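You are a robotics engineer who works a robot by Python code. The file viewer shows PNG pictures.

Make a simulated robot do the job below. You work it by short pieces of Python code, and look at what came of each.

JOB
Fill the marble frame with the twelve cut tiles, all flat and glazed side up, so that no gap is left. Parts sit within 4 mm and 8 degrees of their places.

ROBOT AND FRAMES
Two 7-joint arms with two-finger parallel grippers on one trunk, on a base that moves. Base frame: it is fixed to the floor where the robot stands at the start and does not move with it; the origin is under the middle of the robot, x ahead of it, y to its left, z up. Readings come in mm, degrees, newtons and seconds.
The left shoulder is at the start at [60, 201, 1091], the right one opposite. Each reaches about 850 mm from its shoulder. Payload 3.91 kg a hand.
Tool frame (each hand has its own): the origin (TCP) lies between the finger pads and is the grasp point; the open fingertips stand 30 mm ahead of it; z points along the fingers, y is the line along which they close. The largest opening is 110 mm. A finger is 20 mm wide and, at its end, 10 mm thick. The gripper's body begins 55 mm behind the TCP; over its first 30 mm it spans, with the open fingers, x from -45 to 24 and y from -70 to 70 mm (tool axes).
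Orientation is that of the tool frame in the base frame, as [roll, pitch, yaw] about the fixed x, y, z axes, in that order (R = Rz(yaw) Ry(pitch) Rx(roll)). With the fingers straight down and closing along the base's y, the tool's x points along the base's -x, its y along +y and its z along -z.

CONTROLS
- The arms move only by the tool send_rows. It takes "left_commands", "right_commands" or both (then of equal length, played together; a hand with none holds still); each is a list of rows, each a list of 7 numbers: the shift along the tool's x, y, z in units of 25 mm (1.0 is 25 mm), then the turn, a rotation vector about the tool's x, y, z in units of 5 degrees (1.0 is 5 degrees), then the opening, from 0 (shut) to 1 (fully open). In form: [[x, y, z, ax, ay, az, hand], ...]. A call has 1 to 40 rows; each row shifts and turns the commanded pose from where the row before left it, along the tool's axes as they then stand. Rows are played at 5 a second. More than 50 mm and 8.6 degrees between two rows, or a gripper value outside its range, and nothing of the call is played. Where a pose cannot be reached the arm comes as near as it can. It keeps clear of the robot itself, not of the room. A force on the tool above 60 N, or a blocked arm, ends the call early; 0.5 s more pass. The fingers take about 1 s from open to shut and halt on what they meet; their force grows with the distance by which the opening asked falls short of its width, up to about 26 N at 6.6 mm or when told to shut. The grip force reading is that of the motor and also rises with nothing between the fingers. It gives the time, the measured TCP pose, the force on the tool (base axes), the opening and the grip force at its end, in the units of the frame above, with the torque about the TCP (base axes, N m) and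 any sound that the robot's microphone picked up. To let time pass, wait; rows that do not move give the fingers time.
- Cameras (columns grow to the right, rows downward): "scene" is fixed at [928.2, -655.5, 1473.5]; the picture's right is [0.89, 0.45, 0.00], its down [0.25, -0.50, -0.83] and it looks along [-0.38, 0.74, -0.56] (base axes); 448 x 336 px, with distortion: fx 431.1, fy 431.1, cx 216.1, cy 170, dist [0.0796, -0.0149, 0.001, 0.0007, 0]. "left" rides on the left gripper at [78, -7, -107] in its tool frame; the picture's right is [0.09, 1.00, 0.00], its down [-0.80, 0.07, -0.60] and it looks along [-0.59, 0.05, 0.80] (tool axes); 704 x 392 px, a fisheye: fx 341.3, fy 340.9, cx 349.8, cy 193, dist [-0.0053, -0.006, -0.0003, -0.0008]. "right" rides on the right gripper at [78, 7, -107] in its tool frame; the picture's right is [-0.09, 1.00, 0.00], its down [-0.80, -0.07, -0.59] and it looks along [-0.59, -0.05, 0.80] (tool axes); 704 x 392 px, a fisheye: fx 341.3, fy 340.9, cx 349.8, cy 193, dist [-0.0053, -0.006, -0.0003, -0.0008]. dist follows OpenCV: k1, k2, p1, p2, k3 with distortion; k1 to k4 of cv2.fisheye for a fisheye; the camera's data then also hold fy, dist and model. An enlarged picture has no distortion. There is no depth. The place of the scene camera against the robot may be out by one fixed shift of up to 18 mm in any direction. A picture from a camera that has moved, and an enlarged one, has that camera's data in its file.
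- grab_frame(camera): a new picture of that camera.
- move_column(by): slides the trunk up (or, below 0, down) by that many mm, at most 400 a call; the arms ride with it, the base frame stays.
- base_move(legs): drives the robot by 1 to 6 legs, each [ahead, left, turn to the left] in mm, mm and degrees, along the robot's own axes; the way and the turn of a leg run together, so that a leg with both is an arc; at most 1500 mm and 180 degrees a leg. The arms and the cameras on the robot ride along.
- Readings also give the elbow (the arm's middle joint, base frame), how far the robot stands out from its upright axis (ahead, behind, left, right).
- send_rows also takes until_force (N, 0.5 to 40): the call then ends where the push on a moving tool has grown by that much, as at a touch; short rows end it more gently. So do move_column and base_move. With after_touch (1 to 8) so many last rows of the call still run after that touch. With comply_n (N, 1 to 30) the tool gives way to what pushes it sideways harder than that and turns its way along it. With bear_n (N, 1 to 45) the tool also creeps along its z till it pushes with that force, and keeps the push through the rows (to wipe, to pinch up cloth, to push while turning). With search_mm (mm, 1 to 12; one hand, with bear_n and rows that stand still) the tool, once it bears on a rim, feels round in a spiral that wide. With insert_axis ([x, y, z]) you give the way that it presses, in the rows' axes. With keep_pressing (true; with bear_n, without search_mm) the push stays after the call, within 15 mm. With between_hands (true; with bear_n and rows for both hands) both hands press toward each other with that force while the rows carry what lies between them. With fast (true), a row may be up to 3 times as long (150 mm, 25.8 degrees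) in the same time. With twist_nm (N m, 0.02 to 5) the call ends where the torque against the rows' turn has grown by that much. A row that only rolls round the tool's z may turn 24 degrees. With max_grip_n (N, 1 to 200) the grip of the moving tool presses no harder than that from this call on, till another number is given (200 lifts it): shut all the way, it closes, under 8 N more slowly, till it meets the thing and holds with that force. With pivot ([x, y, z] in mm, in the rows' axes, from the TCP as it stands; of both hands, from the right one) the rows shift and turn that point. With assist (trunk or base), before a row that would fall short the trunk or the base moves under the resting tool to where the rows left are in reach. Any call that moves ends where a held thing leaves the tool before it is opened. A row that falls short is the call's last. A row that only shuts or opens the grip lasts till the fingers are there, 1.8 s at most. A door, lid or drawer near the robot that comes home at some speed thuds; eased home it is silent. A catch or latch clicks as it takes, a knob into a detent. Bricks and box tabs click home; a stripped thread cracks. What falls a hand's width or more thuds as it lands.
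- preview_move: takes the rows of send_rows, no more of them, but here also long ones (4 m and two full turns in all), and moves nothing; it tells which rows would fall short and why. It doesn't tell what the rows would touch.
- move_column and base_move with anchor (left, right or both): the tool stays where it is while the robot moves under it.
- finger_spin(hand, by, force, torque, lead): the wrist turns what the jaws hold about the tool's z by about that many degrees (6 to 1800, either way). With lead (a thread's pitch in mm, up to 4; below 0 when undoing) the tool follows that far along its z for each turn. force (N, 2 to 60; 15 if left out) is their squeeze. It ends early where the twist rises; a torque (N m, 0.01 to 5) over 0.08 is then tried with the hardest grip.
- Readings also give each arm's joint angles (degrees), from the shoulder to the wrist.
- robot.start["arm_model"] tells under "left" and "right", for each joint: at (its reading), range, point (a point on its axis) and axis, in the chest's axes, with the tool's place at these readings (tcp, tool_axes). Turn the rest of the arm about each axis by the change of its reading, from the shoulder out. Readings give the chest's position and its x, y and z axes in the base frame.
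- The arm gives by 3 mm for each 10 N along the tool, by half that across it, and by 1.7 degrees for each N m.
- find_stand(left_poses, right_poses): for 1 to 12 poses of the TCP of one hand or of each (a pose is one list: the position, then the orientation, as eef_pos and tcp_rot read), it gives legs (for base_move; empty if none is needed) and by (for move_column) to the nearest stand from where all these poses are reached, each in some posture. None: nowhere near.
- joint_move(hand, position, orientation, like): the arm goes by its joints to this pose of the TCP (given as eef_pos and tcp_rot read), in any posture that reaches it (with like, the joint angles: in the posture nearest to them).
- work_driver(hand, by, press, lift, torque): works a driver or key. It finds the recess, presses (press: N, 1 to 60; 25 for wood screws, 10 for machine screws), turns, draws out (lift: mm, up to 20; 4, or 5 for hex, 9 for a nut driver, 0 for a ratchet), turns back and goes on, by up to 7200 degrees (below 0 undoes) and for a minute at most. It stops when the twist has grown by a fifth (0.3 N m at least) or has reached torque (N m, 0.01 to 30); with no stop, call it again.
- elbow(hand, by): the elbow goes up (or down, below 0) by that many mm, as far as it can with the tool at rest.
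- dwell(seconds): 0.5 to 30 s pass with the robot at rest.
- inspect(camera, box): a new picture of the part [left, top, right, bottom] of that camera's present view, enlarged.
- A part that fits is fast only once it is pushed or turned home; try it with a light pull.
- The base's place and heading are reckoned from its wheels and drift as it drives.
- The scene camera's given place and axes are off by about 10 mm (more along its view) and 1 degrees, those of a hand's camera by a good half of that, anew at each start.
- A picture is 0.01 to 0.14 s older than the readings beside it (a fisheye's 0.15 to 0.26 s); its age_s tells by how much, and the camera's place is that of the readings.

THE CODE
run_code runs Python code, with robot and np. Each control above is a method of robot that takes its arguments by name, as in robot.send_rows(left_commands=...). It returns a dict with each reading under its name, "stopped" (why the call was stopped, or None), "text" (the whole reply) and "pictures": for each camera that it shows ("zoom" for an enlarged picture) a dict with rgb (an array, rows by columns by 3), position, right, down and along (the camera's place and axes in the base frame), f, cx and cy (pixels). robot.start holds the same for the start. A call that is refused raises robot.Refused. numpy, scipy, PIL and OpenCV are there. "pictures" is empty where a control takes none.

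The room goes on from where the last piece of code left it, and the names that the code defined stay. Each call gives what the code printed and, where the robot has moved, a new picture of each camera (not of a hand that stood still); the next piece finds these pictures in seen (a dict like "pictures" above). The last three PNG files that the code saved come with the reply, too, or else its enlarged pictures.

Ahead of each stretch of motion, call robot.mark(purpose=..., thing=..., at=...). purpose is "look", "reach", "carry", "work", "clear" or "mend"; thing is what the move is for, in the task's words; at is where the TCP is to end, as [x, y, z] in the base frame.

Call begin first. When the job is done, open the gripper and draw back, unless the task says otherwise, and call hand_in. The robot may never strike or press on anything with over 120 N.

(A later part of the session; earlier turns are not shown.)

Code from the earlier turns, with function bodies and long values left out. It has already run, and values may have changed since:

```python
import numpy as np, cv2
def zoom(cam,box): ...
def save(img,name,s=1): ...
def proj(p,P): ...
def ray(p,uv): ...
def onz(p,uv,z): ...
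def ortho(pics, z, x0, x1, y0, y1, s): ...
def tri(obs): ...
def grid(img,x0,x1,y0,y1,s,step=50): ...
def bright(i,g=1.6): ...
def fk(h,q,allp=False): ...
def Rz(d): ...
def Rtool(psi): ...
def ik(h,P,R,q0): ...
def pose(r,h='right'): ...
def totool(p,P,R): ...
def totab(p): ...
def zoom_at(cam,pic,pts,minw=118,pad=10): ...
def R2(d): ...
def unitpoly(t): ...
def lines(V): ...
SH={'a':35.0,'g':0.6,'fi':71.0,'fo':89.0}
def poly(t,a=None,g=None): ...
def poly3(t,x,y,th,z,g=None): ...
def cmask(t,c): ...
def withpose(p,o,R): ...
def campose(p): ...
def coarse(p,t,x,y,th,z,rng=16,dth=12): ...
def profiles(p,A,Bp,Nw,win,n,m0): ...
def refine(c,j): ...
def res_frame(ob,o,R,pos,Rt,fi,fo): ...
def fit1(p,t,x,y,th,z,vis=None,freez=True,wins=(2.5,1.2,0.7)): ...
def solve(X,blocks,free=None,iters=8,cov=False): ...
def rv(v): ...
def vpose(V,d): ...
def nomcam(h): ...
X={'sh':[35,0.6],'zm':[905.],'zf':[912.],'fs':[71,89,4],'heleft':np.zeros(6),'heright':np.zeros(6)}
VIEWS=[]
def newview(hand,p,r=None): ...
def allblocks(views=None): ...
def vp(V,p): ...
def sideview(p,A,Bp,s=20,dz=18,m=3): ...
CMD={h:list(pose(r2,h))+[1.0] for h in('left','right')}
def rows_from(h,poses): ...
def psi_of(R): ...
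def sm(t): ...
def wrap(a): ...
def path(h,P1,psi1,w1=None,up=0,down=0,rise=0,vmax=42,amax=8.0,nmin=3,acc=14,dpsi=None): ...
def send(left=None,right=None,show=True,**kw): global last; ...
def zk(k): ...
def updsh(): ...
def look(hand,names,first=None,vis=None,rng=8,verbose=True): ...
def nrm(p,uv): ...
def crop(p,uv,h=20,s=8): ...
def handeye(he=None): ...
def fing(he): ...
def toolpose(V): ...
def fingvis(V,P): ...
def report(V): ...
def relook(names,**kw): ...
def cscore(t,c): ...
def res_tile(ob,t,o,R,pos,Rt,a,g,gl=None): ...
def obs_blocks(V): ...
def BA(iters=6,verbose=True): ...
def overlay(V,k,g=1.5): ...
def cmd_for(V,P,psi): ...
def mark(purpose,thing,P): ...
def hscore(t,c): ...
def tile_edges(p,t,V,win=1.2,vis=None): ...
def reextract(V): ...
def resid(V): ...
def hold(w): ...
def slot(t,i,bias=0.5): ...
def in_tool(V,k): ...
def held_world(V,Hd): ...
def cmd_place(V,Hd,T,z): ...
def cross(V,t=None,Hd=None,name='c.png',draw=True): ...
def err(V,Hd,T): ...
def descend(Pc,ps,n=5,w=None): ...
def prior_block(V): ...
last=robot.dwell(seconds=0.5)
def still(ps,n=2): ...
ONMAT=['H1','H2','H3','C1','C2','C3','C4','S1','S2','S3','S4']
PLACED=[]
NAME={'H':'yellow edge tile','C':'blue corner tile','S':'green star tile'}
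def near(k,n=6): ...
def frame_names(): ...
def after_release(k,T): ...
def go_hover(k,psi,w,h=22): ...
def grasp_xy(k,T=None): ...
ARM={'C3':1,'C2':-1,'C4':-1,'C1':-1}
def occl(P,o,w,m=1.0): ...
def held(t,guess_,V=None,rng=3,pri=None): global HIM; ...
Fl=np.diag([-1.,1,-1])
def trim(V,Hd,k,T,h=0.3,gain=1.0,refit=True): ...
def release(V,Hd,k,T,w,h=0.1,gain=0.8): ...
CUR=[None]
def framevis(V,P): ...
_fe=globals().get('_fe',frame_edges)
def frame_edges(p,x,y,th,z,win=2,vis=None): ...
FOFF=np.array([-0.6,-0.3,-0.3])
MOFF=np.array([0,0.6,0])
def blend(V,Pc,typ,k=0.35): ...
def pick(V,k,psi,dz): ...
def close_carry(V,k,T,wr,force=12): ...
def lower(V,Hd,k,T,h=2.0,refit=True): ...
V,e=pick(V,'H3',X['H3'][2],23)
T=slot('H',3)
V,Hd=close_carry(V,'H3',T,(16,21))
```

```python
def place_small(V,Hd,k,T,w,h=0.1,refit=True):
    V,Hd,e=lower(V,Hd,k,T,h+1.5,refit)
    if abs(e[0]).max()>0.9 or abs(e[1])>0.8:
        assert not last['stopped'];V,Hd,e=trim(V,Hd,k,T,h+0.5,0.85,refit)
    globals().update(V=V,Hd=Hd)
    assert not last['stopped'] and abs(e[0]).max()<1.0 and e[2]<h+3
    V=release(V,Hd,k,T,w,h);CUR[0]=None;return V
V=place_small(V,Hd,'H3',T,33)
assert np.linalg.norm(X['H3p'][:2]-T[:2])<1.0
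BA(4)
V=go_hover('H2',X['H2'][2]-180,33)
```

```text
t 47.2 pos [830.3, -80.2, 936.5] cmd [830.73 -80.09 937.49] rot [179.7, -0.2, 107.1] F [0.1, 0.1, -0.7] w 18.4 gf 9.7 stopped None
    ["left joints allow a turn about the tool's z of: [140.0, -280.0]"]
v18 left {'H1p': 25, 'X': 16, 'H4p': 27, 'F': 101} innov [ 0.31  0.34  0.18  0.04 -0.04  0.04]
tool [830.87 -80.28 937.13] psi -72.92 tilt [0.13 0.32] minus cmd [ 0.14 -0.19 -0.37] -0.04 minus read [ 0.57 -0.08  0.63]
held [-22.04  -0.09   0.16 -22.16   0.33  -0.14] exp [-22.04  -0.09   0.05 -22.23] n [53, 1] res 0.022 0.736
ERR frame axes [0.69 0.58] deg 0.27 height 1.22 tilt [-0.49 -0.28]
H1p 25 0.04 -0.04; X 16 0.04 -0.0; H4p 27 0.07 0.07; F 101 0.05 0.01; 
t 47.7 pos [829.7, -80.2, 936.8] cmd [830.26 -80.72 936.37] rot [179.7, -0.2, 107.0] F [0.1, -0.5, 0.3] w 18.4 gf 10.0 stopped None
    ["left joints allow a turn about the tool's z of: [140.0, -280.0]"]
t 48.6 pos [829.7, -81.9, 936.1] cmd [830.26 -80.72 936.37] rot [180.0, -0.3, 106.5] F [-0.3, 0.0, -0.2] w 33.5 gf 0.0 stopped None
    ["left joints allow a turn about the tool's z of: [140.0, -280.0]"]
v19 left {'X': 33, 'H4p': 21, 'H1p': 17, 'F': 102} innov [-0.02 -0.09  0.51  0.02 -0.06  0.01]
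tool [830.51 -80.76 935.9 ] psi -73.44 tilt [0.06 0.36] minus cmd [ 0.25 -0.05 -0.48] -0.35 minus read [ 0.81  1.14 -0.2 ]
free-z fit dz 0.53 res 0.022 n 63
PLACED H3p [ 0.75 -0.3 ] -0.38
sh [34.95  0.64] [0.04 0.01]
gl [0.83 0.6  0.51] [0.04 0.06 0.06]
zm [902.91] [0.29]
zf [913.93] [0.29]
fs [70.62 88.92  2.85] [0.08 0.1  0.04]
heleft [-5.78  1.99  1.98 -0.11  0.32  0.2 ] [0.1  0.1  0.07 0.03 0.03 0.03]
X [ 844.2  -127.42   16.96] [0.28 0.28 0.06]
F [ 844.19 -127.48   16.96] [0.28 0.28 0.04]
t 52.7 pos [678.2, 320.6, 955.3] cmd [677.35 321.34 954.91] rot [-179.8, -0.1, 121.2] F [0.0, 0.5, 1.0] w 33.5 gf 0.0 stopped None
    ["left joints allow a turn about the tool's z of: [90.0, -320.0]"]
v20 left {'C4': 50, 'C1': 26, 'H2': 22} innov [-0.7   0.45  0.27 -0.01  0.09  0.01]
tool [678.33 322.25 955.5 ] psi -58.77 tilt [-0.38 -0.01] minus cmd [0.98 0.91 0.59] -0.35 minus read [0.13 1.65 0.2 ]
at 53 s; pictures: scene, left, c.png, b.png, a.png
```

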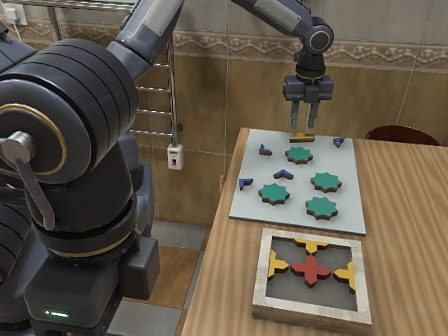

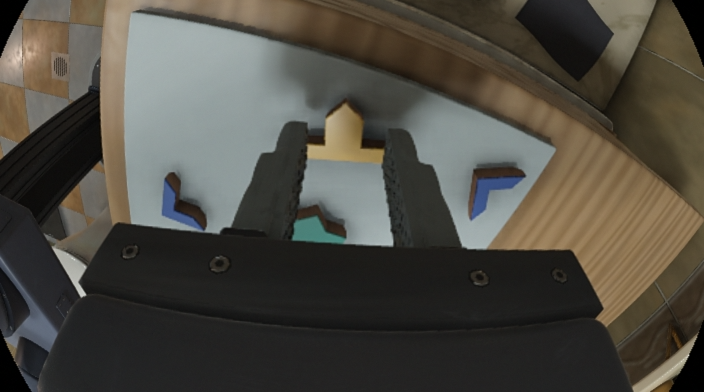

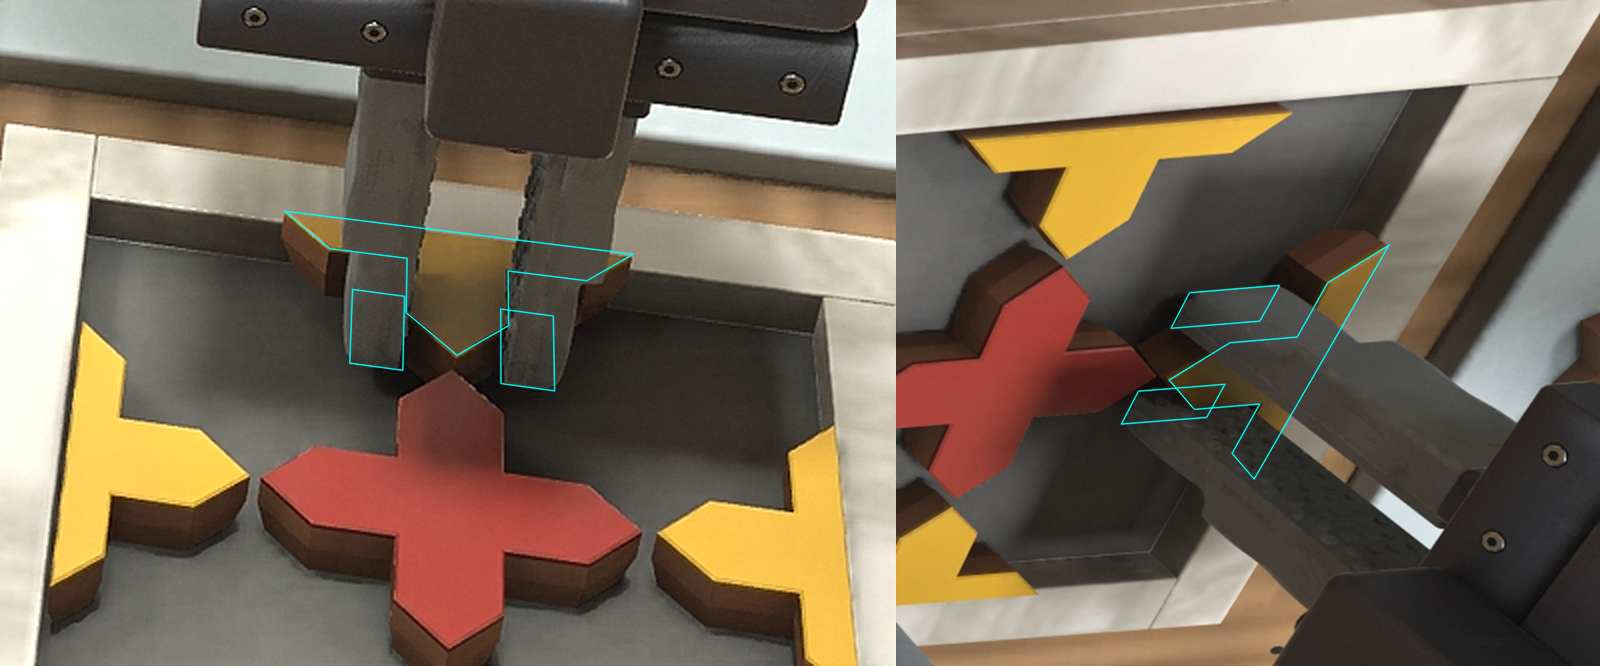

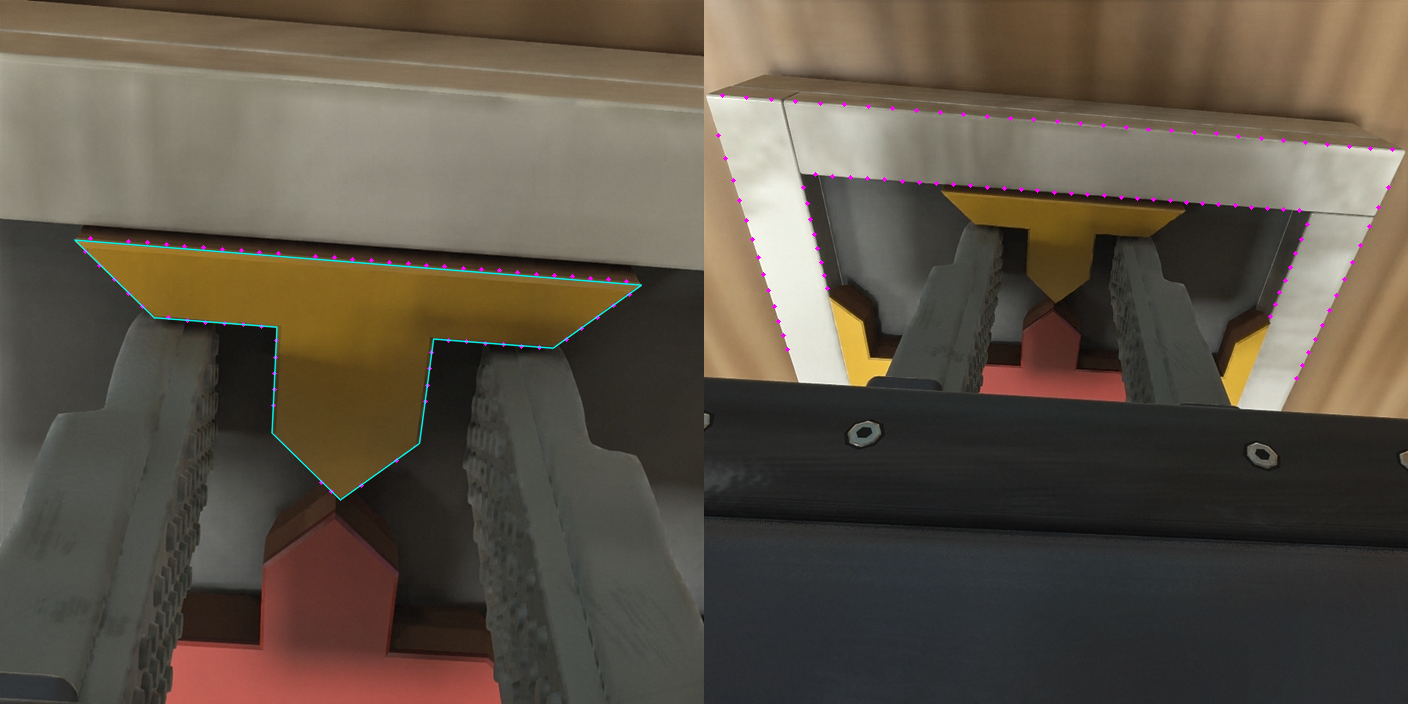

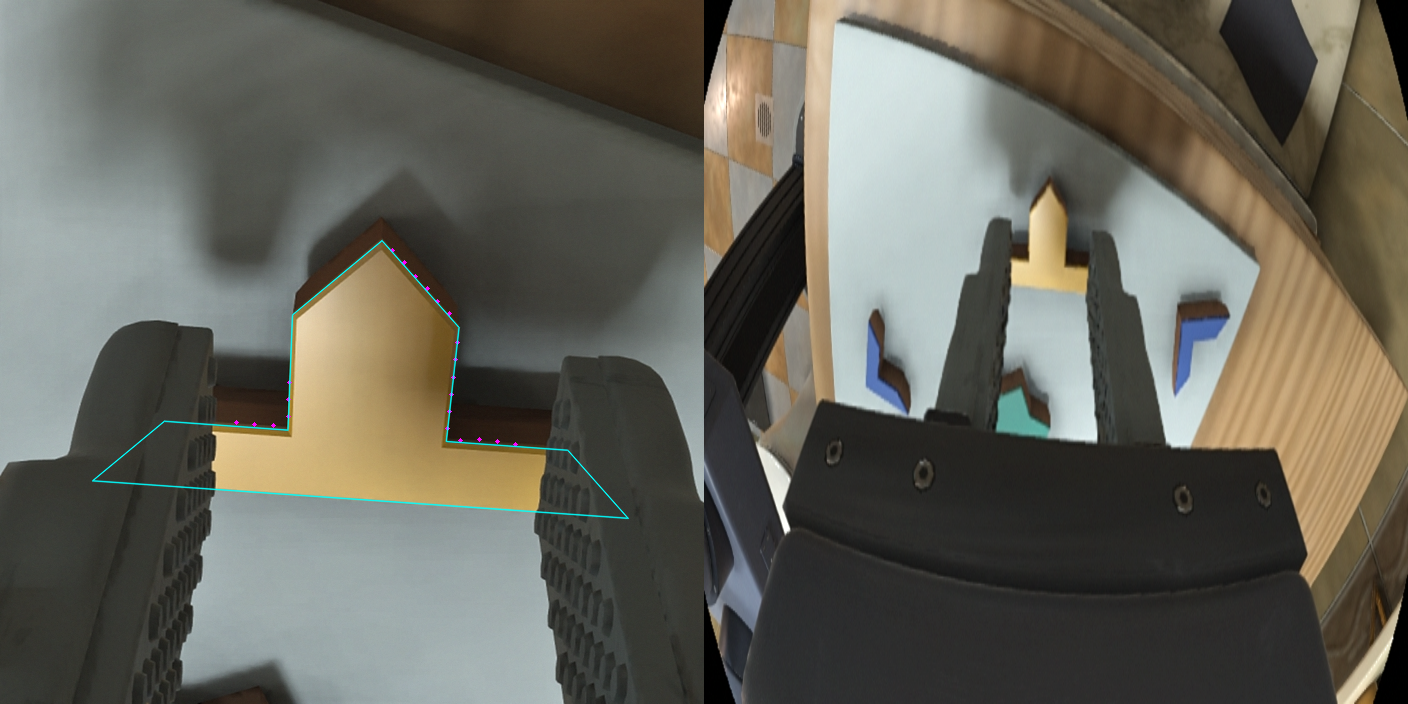

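```python
FOFF=np.array([-0.2,-0.3,-0.3])
V,e=pick(V,'H2',X['H2'][2]-180,23)
assert abs(e).max()<1.8
Hg=in_tool(V,'H2')
T=slot('H',1);V,Hd=close_carry(V,'H2',T,(16,21))
```

```text
t 54.0 pos [676.4, 321.3, 926.8] cmd [677.01 320.63 925.55] rot [179.8, -0.1, 121.7] F [0.3, 0.0, -0.1] w 33.5 gf 0.1 stopped None
    ["left joints allow a turn about the tool's z of: [100.0, -320.0]"]
v21 left {'C4': 37, 'H2': 19} innov [-0.1   0.04 -0.07 -0.    0.01  0.05]
tool [677.14 320.73 926.55] psi -58.26 tilt [0.05 0.18] minus cmd [0.14 0.1  0.99] -0.19 minus read [ 0.74 -0.57 -0.25]
grasp err (tool axes) [-0.4  -0.49 -0.64] 0.16
t 55.5 pos [676.6, 320.8, 926.2] cmd [677.01 320.63 925.55] rot [-179.9, 0.0, 121.7] F [0.5, 0.4, 0.0] w 18.7 gf 9.9 stopped None
    ["left joints allow a turn about the tool's z of: [100.0, -320.0]"]
held [ 22.26  -0.1  179.9  -23.58  -0.     0.07] exp [ 21.85   0.37 179.84 -23.59] n [6] res 0.023 
t 60.2 pos [857.3, -175.8, 954.0] cmd [ 858.45 -173.27  954.86] rot [179.8, -0.1, 107.1] F [-0.2, -1.0, -0.4] w 18.7 gf 10.0 stopped None
    ["left joints allow a turn about the tool's z of: [150.0, -260.0]"]
v22 left {'X': 66, 'H4p': 40, 'H1p': 59, 'F': 70} innov [ 0.28 -0.25 -0.48 -0.04 -0.07 -0.05]
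tool [ 858.21 -175.34  954.91] psi -72.91 tilt [0.   0.24] minus cmd [-0.24 -2.06  0.05] -0.15 minus read [0.91 0.46 0.91]
held [ 22.47  -0.14 179.7  -23.68   0.26  -0.31] exp [ 22.26  -0.1  179.9  -23.58] n [15, 39] res 0.058 0.097
ERR frame axes [-0.61 -1.85] deg -0.16 height 17.21 tilt [-0.34 -0.03]
X 66 0.02 -0.0; H4p 40 0.08 0.08; H1p 59 0.03 -0.02; F 70 0.07 -0.02;
at 60 s; pictures: scene, left, b.png, c.png
```

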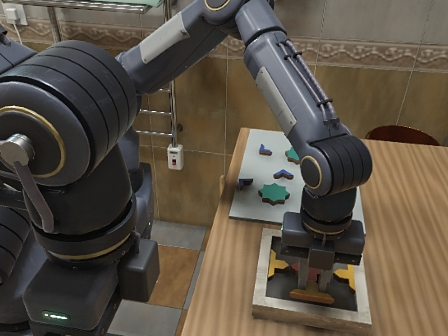

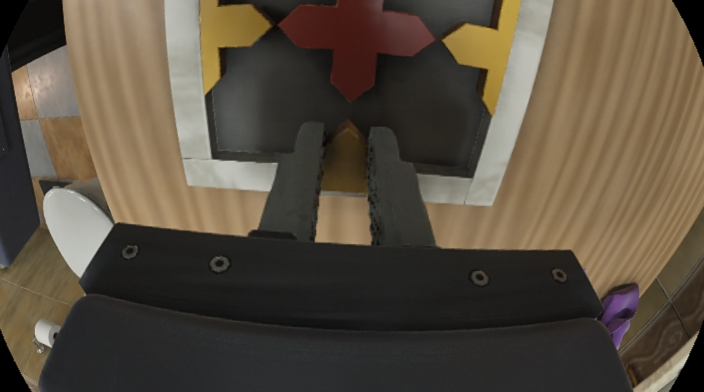

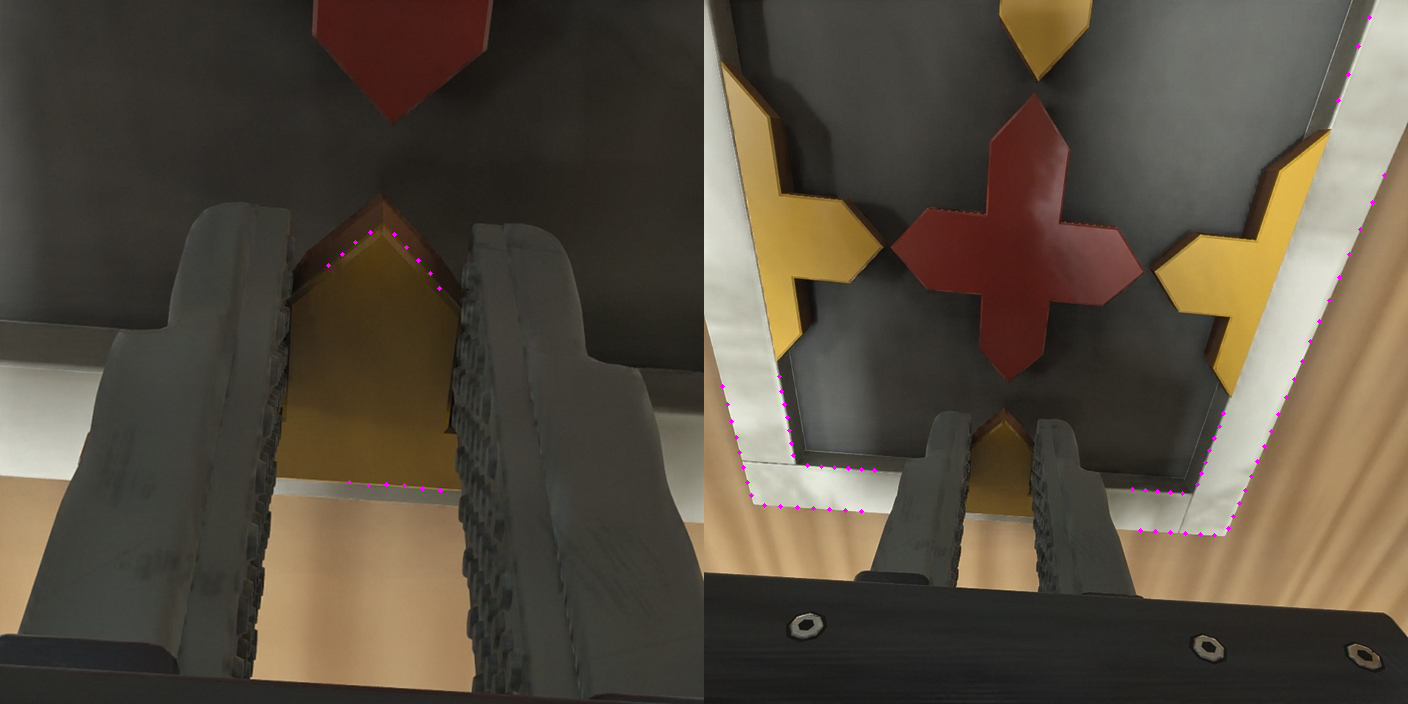

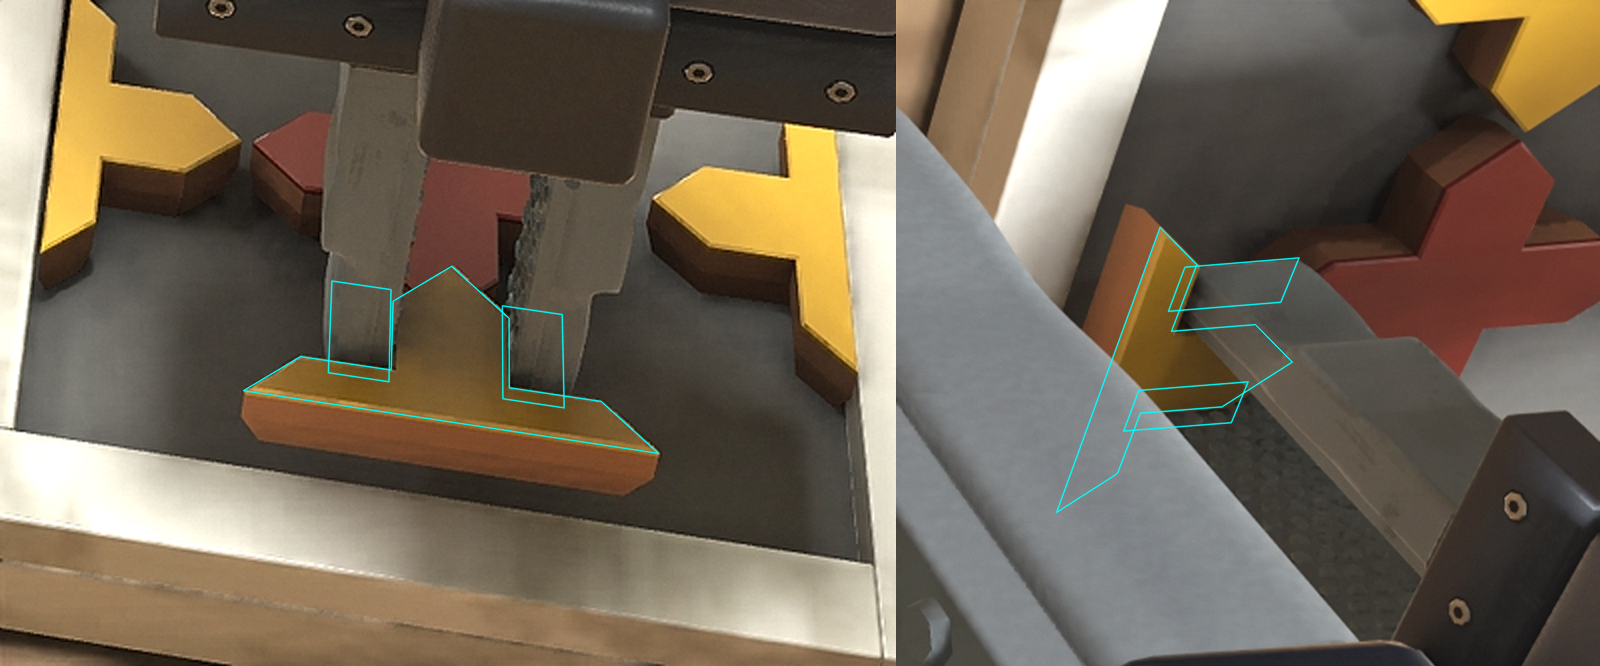

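```python
V=place_small(V,Hd,'H2',T,33)
assert np.linalg.norm(X['H2p'][:2]-T[:2])<1.1
V=go_hover('C2',X['C2'][2]+45*ARM['C2'],23)
```

```text
t 61.8 pos [856.6, -172.6, 939.2] cmd [ 858.41 -172.49  939.39] rot [179.8, -0.2, 107.1] F [-0.8, 0.6, -0.3] w 18.7 gf 9.9 stopped None
    ["left joints allow a turn about the tool's z of: [150.0, -260.0]"]
v23 left {'X': 71, 'H4p': 42, 'H1p': 59, 'F': 74} innov [ 0.45 -0.44 -0.11 -0.06 -0.01  0.  ]
tool [ 858.07 -172.83  938.85] psi -72.91 tilt [0.02 0.24] minus cmd [-0.34 -0.34 -0.54] -0.32 minus read [ 1.47 -0.23 -0.35]
held [ 22.46  -0.12 179.71 -23.52   0.22  -0.78] exp [ 22.47  -0.14 179.7  -23.68] n [18, 21] res 0.051 0.081
ERR frame axes [0.02 0.59] deg -0.16 height 1.31 tilt [-0.45  0.44]
X 71 0.03 0.02; H4p 42 0.1 0.07; H1p 59 0.04 -0.03; F 74 0.08 -0.03; 
t 62.2 pos [857.0, -173.5, 938.6] cmd [ 858.49 -172.96  938.18] rot [180.0, -0.3, 107.7] F [-0.1, 0.3, -0.1] w 18.7 gf 10.0 stopped None
    ["left joints allow a turn about the tool's z of: [150.0, -260.0]"]
t 63.2 pos [858.0, -174.5, 939.0] cmd [ 858.49 -172.96  938.18] rot [-179.8, -0.4, 107.5] F [0.2, -0.7, 0.6] w 33.5 gf 0.0 stopped None
    ["left joints allow a turn about the tool's z of: [150.0, -260.0]"]
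v24 left {'X': 70, 'H4p': 42, 'H1p': 59, 'F': 68} innov [-1.19 -0.02  0.29 -0.05  0.03  0.01]
tool [ 858.82 -173.68  938.2 ] psi -72.43 tilt [-0.15  0.35] minus cmd [ 0.33 -0.72  0.01] 0.02 minus read [ 0.82  0.82 -0.8 ]
free-z fit dz 0.19 res 0.054 n 35
PLACED H2p [0.6  0.04] 0.22
t 66.8 pos [633.9, 49.8, 955.2] cmd [634.63  47.94 954.91] rot [180.0, 0.1, 119.5] F [-0.3, -0.4, -0.8] w 22.7 gf 0.0 stopped None
    ["left joints allow a turn about the tool's z of: [150.0, -310.0]"]
v25 left {'C2': 36, 'S1': 61, 'C3': 50, 'S2': 37} innov [ 0.03  1.23 -0.16  0.01  0.02  0.03]
tool [633.82  49.69 954.37] psi -60.54 tilt [0. 0.] minus cmd [-0.8   1.76 -0.54] -0.15 minus read [-0.08 -0.11 -0.83]
at 67 s; pictures: scene, left, c.png, b.png, a.png
```

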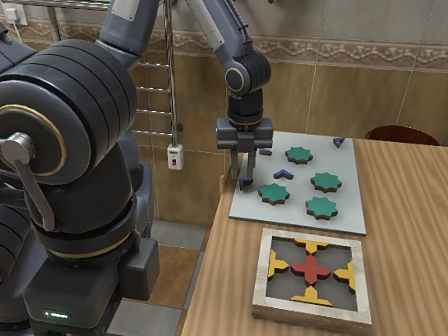

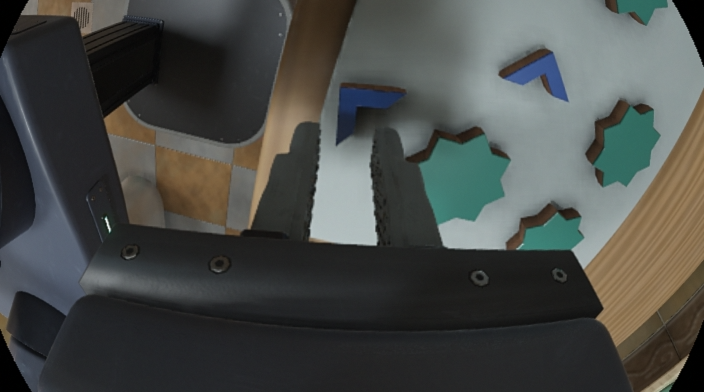

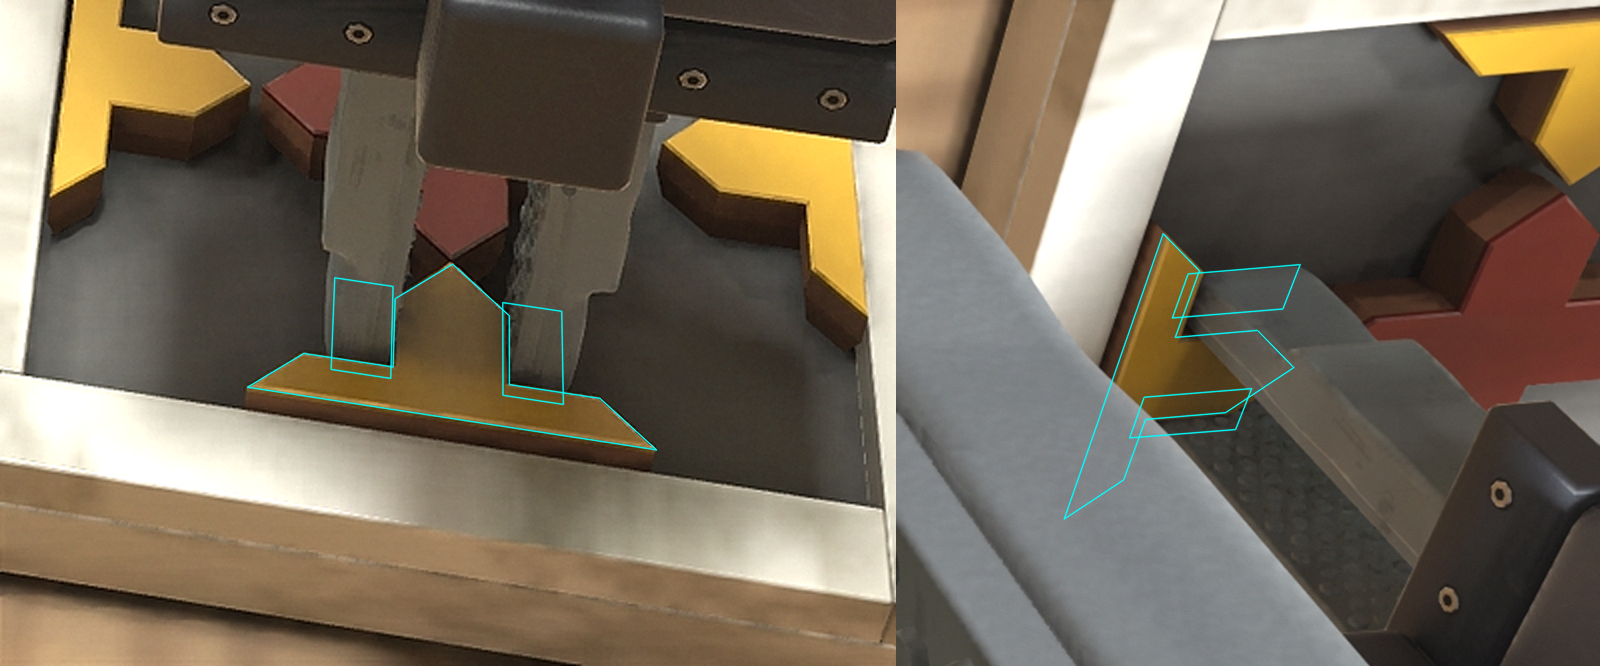

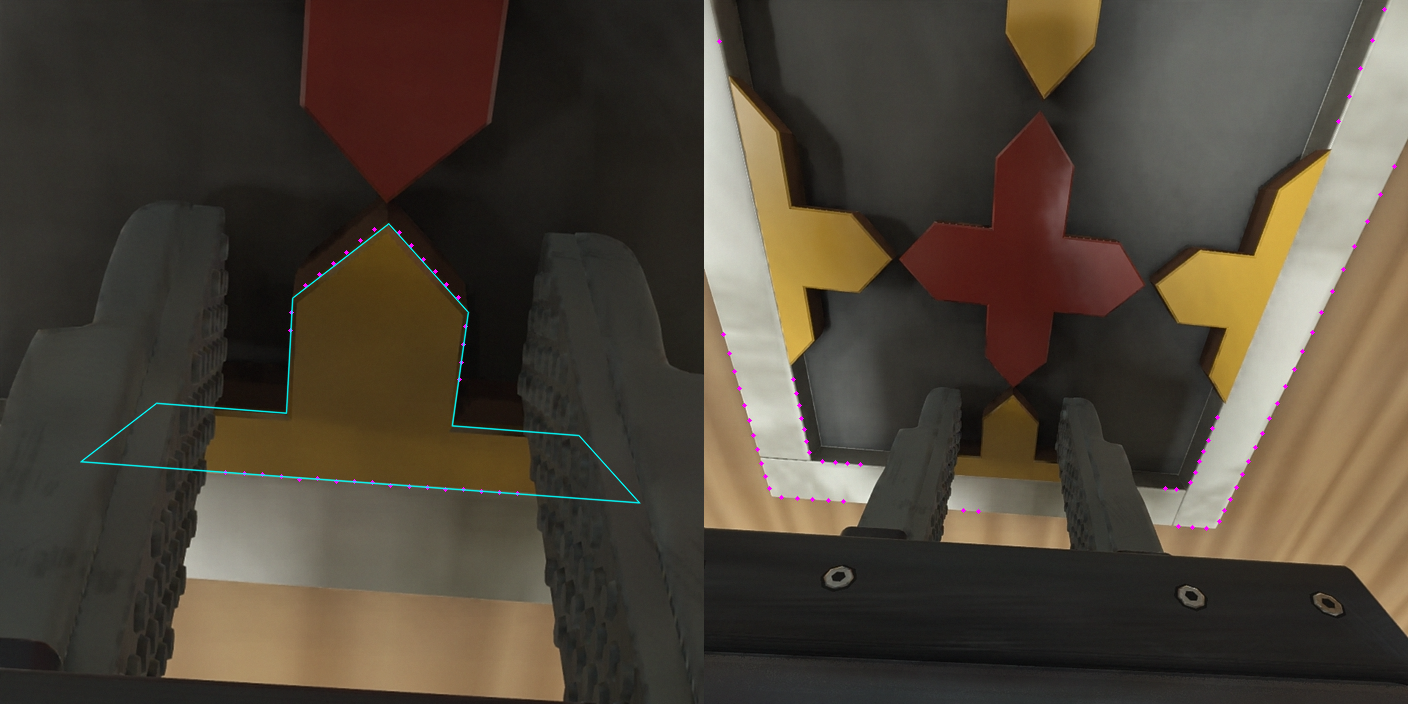

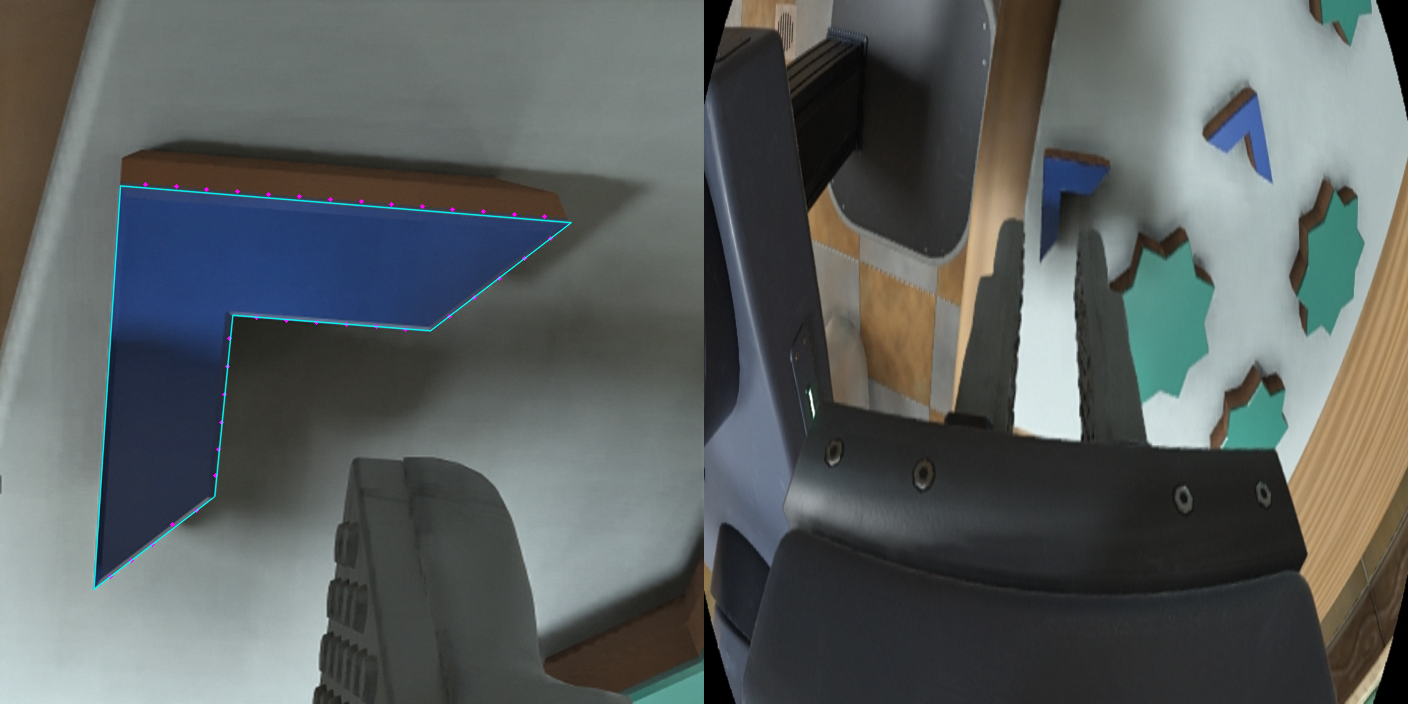

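```python
V,e=pick(V,'C2',X['C2'][2]+45*ARM['C2'],25.8)
assert abs(e).max()<1.5
T=slot('C',3,0.4);V,Hd=close_carry(V,'C2',T,(6,11))
```

```text
t 68.2 pos [633.6, 46.3, 928.6] cmd [634.91  46.93 929.03] rot [180.0, 0.2, 119.5] F [0.3, 0.5, 0.5] w 22.7 gf 0.0 stopped None
    ["left joints allow a turn about the tool's z of: [150.0, -310.0]"]
v26 left {'C2': 30, 'S1': 49, 'C3': 50} innov [ 0.43  0.35 -0.3  -0.07 -0.01  0.05]
tool [635.16  46.14 928.64] psi -60.54 tilt [ 0.04 -0.05] minus cmd [ 0.25 -0.79 -0.39] -0.3 minus read [ 1.56 -0.16  0.04]
grasp err (tool axes) [-1.83 -0.42  0.07] -0.15
Traceback (most recent call last):
  File "code43", line 3, in <module>
    assert abs(e).max()<1.5
           ^^^^^^^^^^^^^^^^
AssertionError
at 68 s; pictures: scene, left, 317_zoom.png, 318_zoom.png, 319_zoom.png
```

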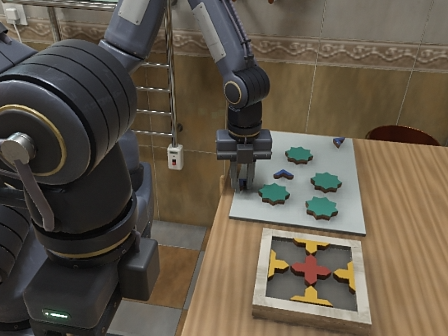

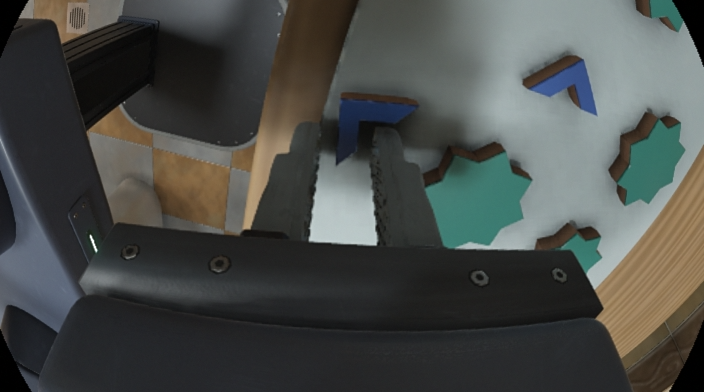

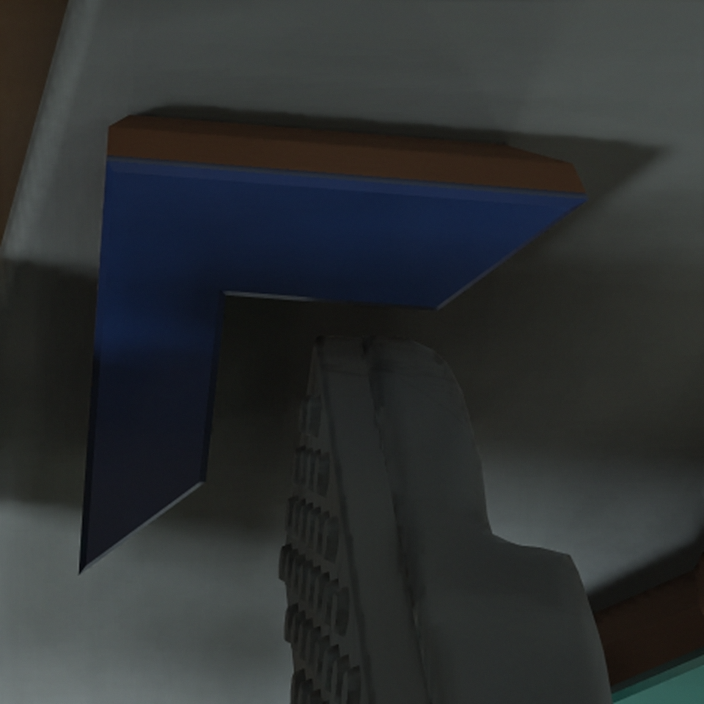

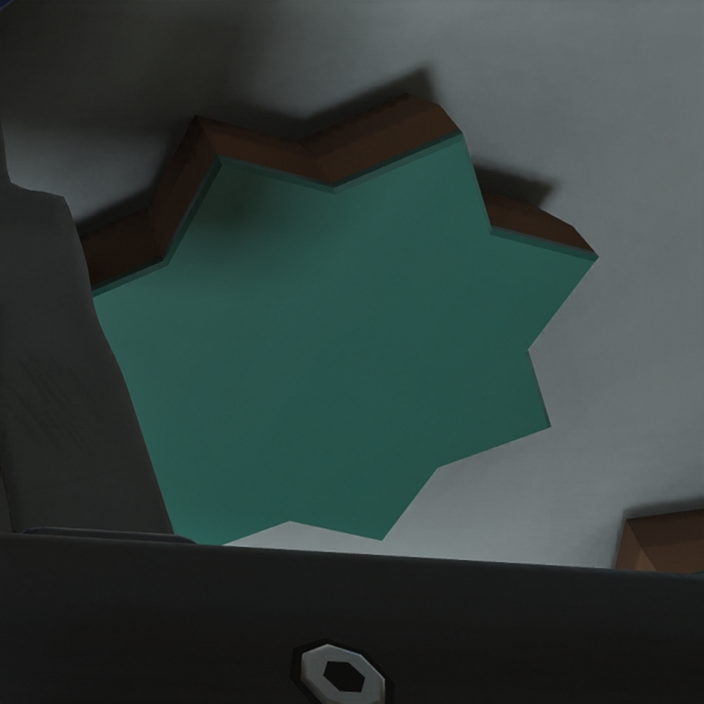

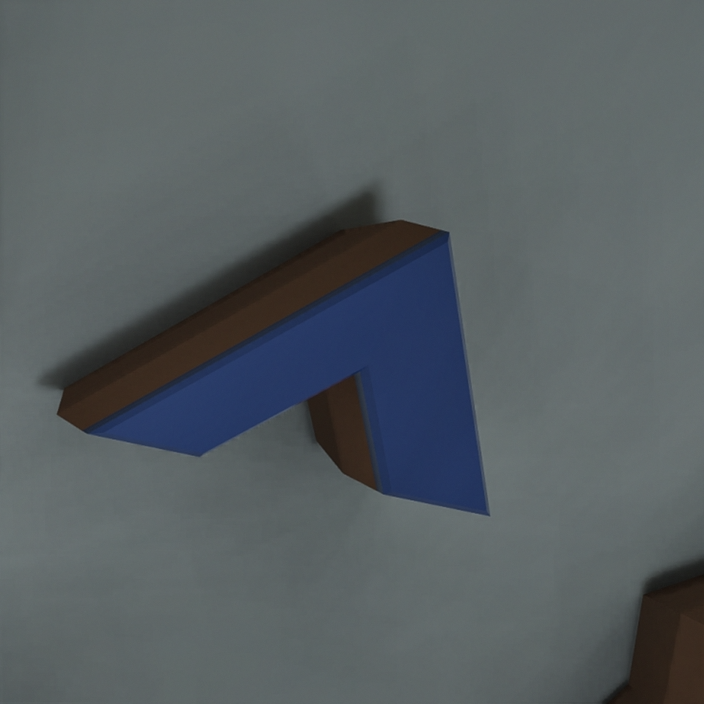

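```python
MOFF=np.array([0.1,0.1,0])
T=slot('C',3,0.4);V,Hd=close_carry(V,'C2',T,(6,11))
```

```text
t 69.6 pos [634.1, 46.2, 928.8] cmd [634.91  46.93 929.03] rot [-179.7, -0.1, 119.5] F [0.6, 0.5, -0.2] w 7.7 gf 18.6 stopped None
    ["left joints allow a turn about the tool's z of: [150.0, -310.0]"]
held [-23.12  -5.13  45.   -25.25   0.03  -0.34] exp [-23.84  -4.76  45.15 -25.71] n [25] res 0.007 
t 72.1 pos [768.5, -101.9, 956.5] cmd [ 768.29 -101.04  956.5 ] rot [-180.0, -0.2, 107.1] F [-0.4, 0.1, -0.3] w 7.7 gf 18.7 stopped None
    ["left joints allow a turn about the tool's z of: [150.0, -290.0]"]
v27 left {'X': 43, 'H1p': 56, 'H3p': 71, 'F': 86} innov [ 0.49 -0.51 -0.94  0.04  0.02  0.05]
tool [ 769.26 -102.55  956.17] psi -72.87 tilt [-0.15  0.33] minus cmd [ 0.97 -1.52 -0.33] -0.13 minus read [ 0.76 -0.65 -0.33]
held [-23.25  -5.23  45.14 -24.82   0.08   0.3 ] exp [-23.12  -5.13  45.   -25.25] n [26, 5] res 0.004 0.058
ERR frame axes [ 0.57 -1.21] deg 0.3 height 17.57 tilt [ 0.16 -0.63]
X 43 0.03 -0.0; H1p 56 0.04 0.04; H3p 71 0.03 0.02; F 86 0.04 0.02;
at 72 s; pictures: scene, left, b.png, c.png
```

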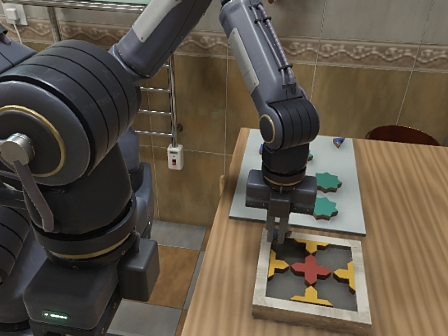

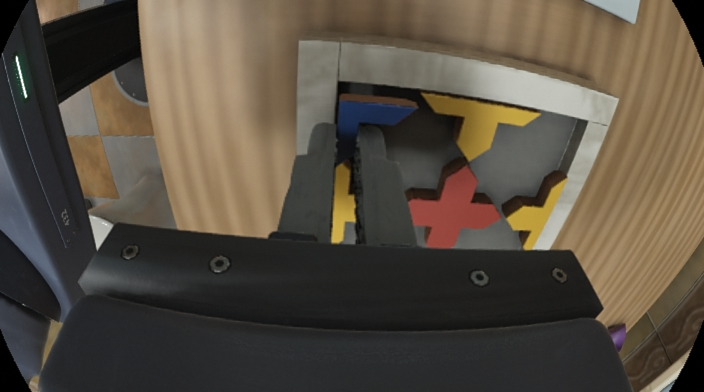

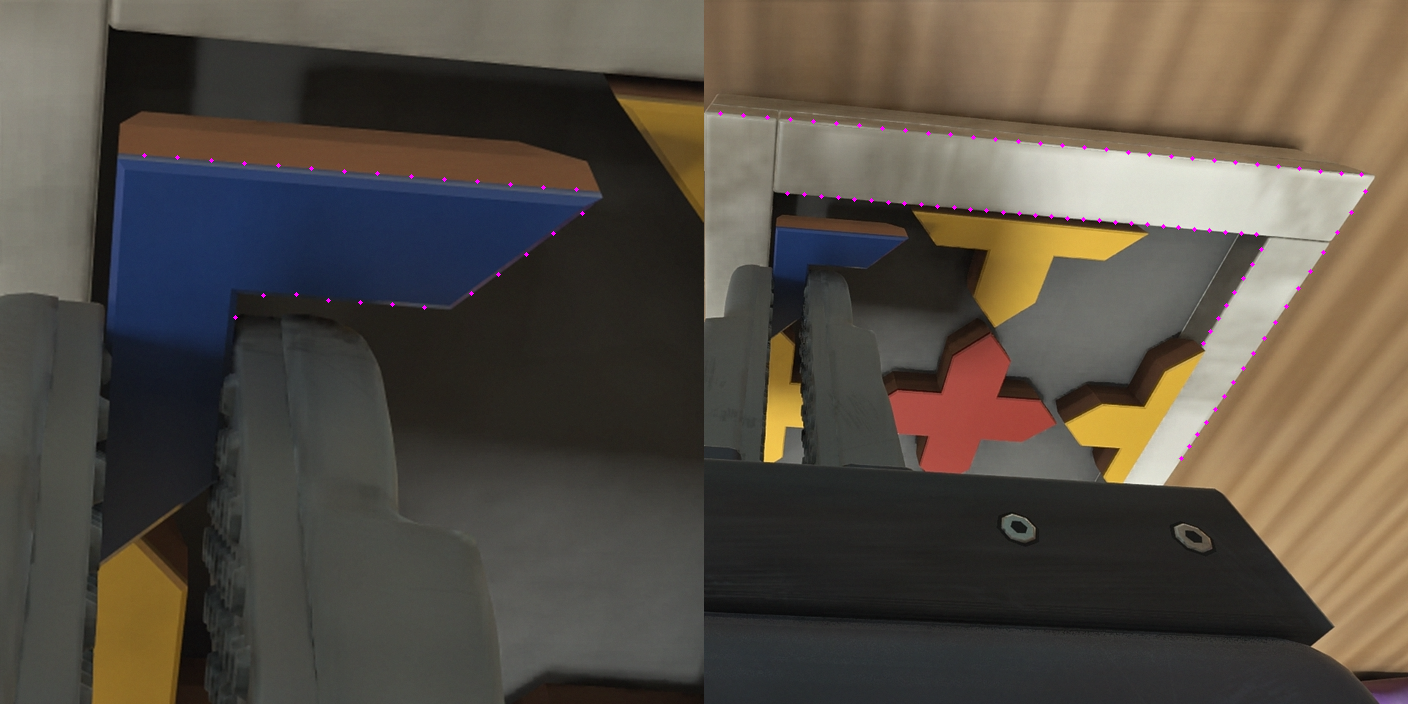

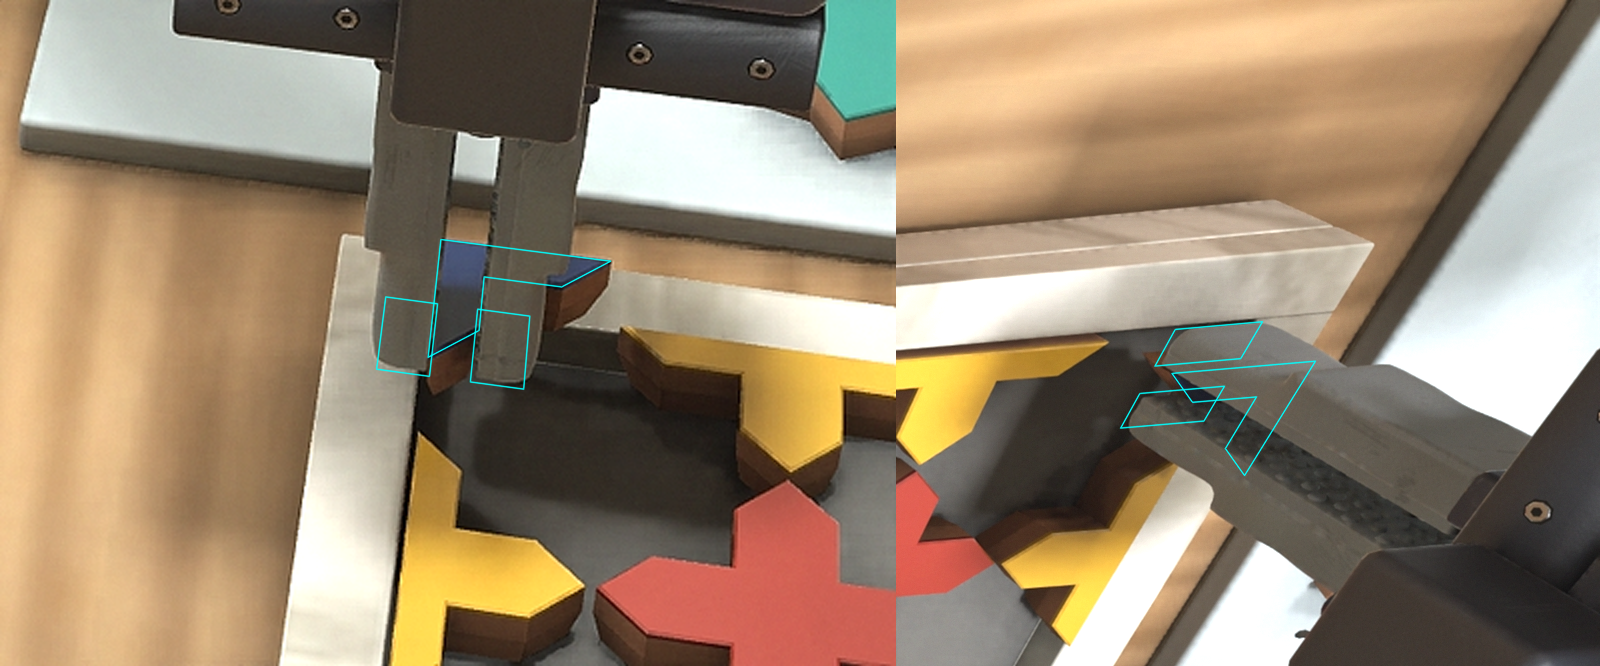

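```python
FOFF=np.array([0.1,-0.3,-0.3])
def hC(Hd): return max(0.1,30-Hd[0][2]-X['fs'][2]+0.3)
print(hC(Hd))
V=place_small(V,Hd,'C2',T,23,hC(Hd))
```

```text
2.626331904731219
t 74.1 pos [766.1, -100.5, 942.8] cmd [ 767.85 -100.9   943.05] rot [179.9, -0.2, 107.0] F [2.9, 0.0, -0.5] w 7.7 gf 19.0 stopped None
    ["left joints allow a turn about the tool's z of: [160.0, -290.0]"]
v28 left {'X': 29, 'H1p': 34, 'H3p': 75, 'F': 83} innov [ 0.17 -0.05 -0.81  0.02 -0.02 -0.02]
tool [ 767.41 -101.98  942.25] psi -72.94 tilt [-0.    0.24] minus cmd [-0.44 -1.08 -0.8 ] 0.12 minus read [ 1.31 -1.48 -0.55]
held [-23.46  -5.39  45.17 -24.29   0.09   0.31] exp [-23.25  -5.23  45.14 -24.82] n [31, 5] res 0.012 0.063
ERR frame axes [-1.12  0.04] deg 0.28 height 4.12 tilt [ 0.   -0.56]
X 29 0.04 -0.03; H1p 34 0.05 0.05; H3p 75 0.05 0.05; F 83 0.04 0.02; 
t 74.9 pos [767.0, -100.8, 940.8] cmd [ 768.68 -100.7   942.05] rot [179.9, -0.2, 106.5] F [0.2, 0.3, -0.1] w 7.7 gf 18.3 stopped None
    ["left joints allow a turn about the tool's z of: [150.0, -290.0]"]
v29 left {'X': 29, 'H1p': 34, 'H3p': 75, 'F': 84} innov [-0.15  0.25  0.58 -0.02 -0.04  0.01]
tool [ 767.27 -101.57  941.88] psi -73.49 tilt [0.   0.27] minus cmd [-1.41 -0.87 -0.17] -0.2 minus read [ 0.27 -0.77  1.08]
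held [-23.16  -5.39  45.15 -25.18   0.21  -0.55] exp [-23.46  -5.39  45.17 -24.29] n [31, 6] res 0.033 0.136
ERR frame axes [-0.91  0.24] deg -0.3 height 2.87 tilt [-0.36  0.2 ]
t 75.7 pos [767.5, -101.1, 940.8] cmd [ 769.52 -100.63  941.81] rot [180.0, -0.2, 106.5] F [-1.3, -0.8, 2.1] w 7.7 gf 18.3 stopped None
    ["left joints allow a turn about the tool's z of: [150.0, -290.0]"]
t 76.6 pos [770.0, -101.7, 942.9] cmd [ 769.52 -100.63  941.81] rot [-179.9, -0.3, 107.1] F [0.6, 0.3, 1.9] w 22.6 gf 0.0 stopped None
    ["left joints allow a turn about the tool's z of: [150.0, -290.0]"]
v30 left {'X': 21, 'H4p': 31, 'H1p': 37, 'H3p': 75, 'F': 83} innov [-0.14  0.03  0.12  0.    0.02  0.03]
tool [ 769.51 -101.16  941.81] psi -72.97 tilt [-0.16  0.15] minus cmd [-0.01 -0.54 -0.  ] 0.08 minus read [-0.49  0.54 -1.09]
free-z fit dz 0.29 res 0.01 n 43
PLACED C2p [ 0.61 -0.35] 0.36
at 77 s; pictures: scene, left, c.png, b.png
```

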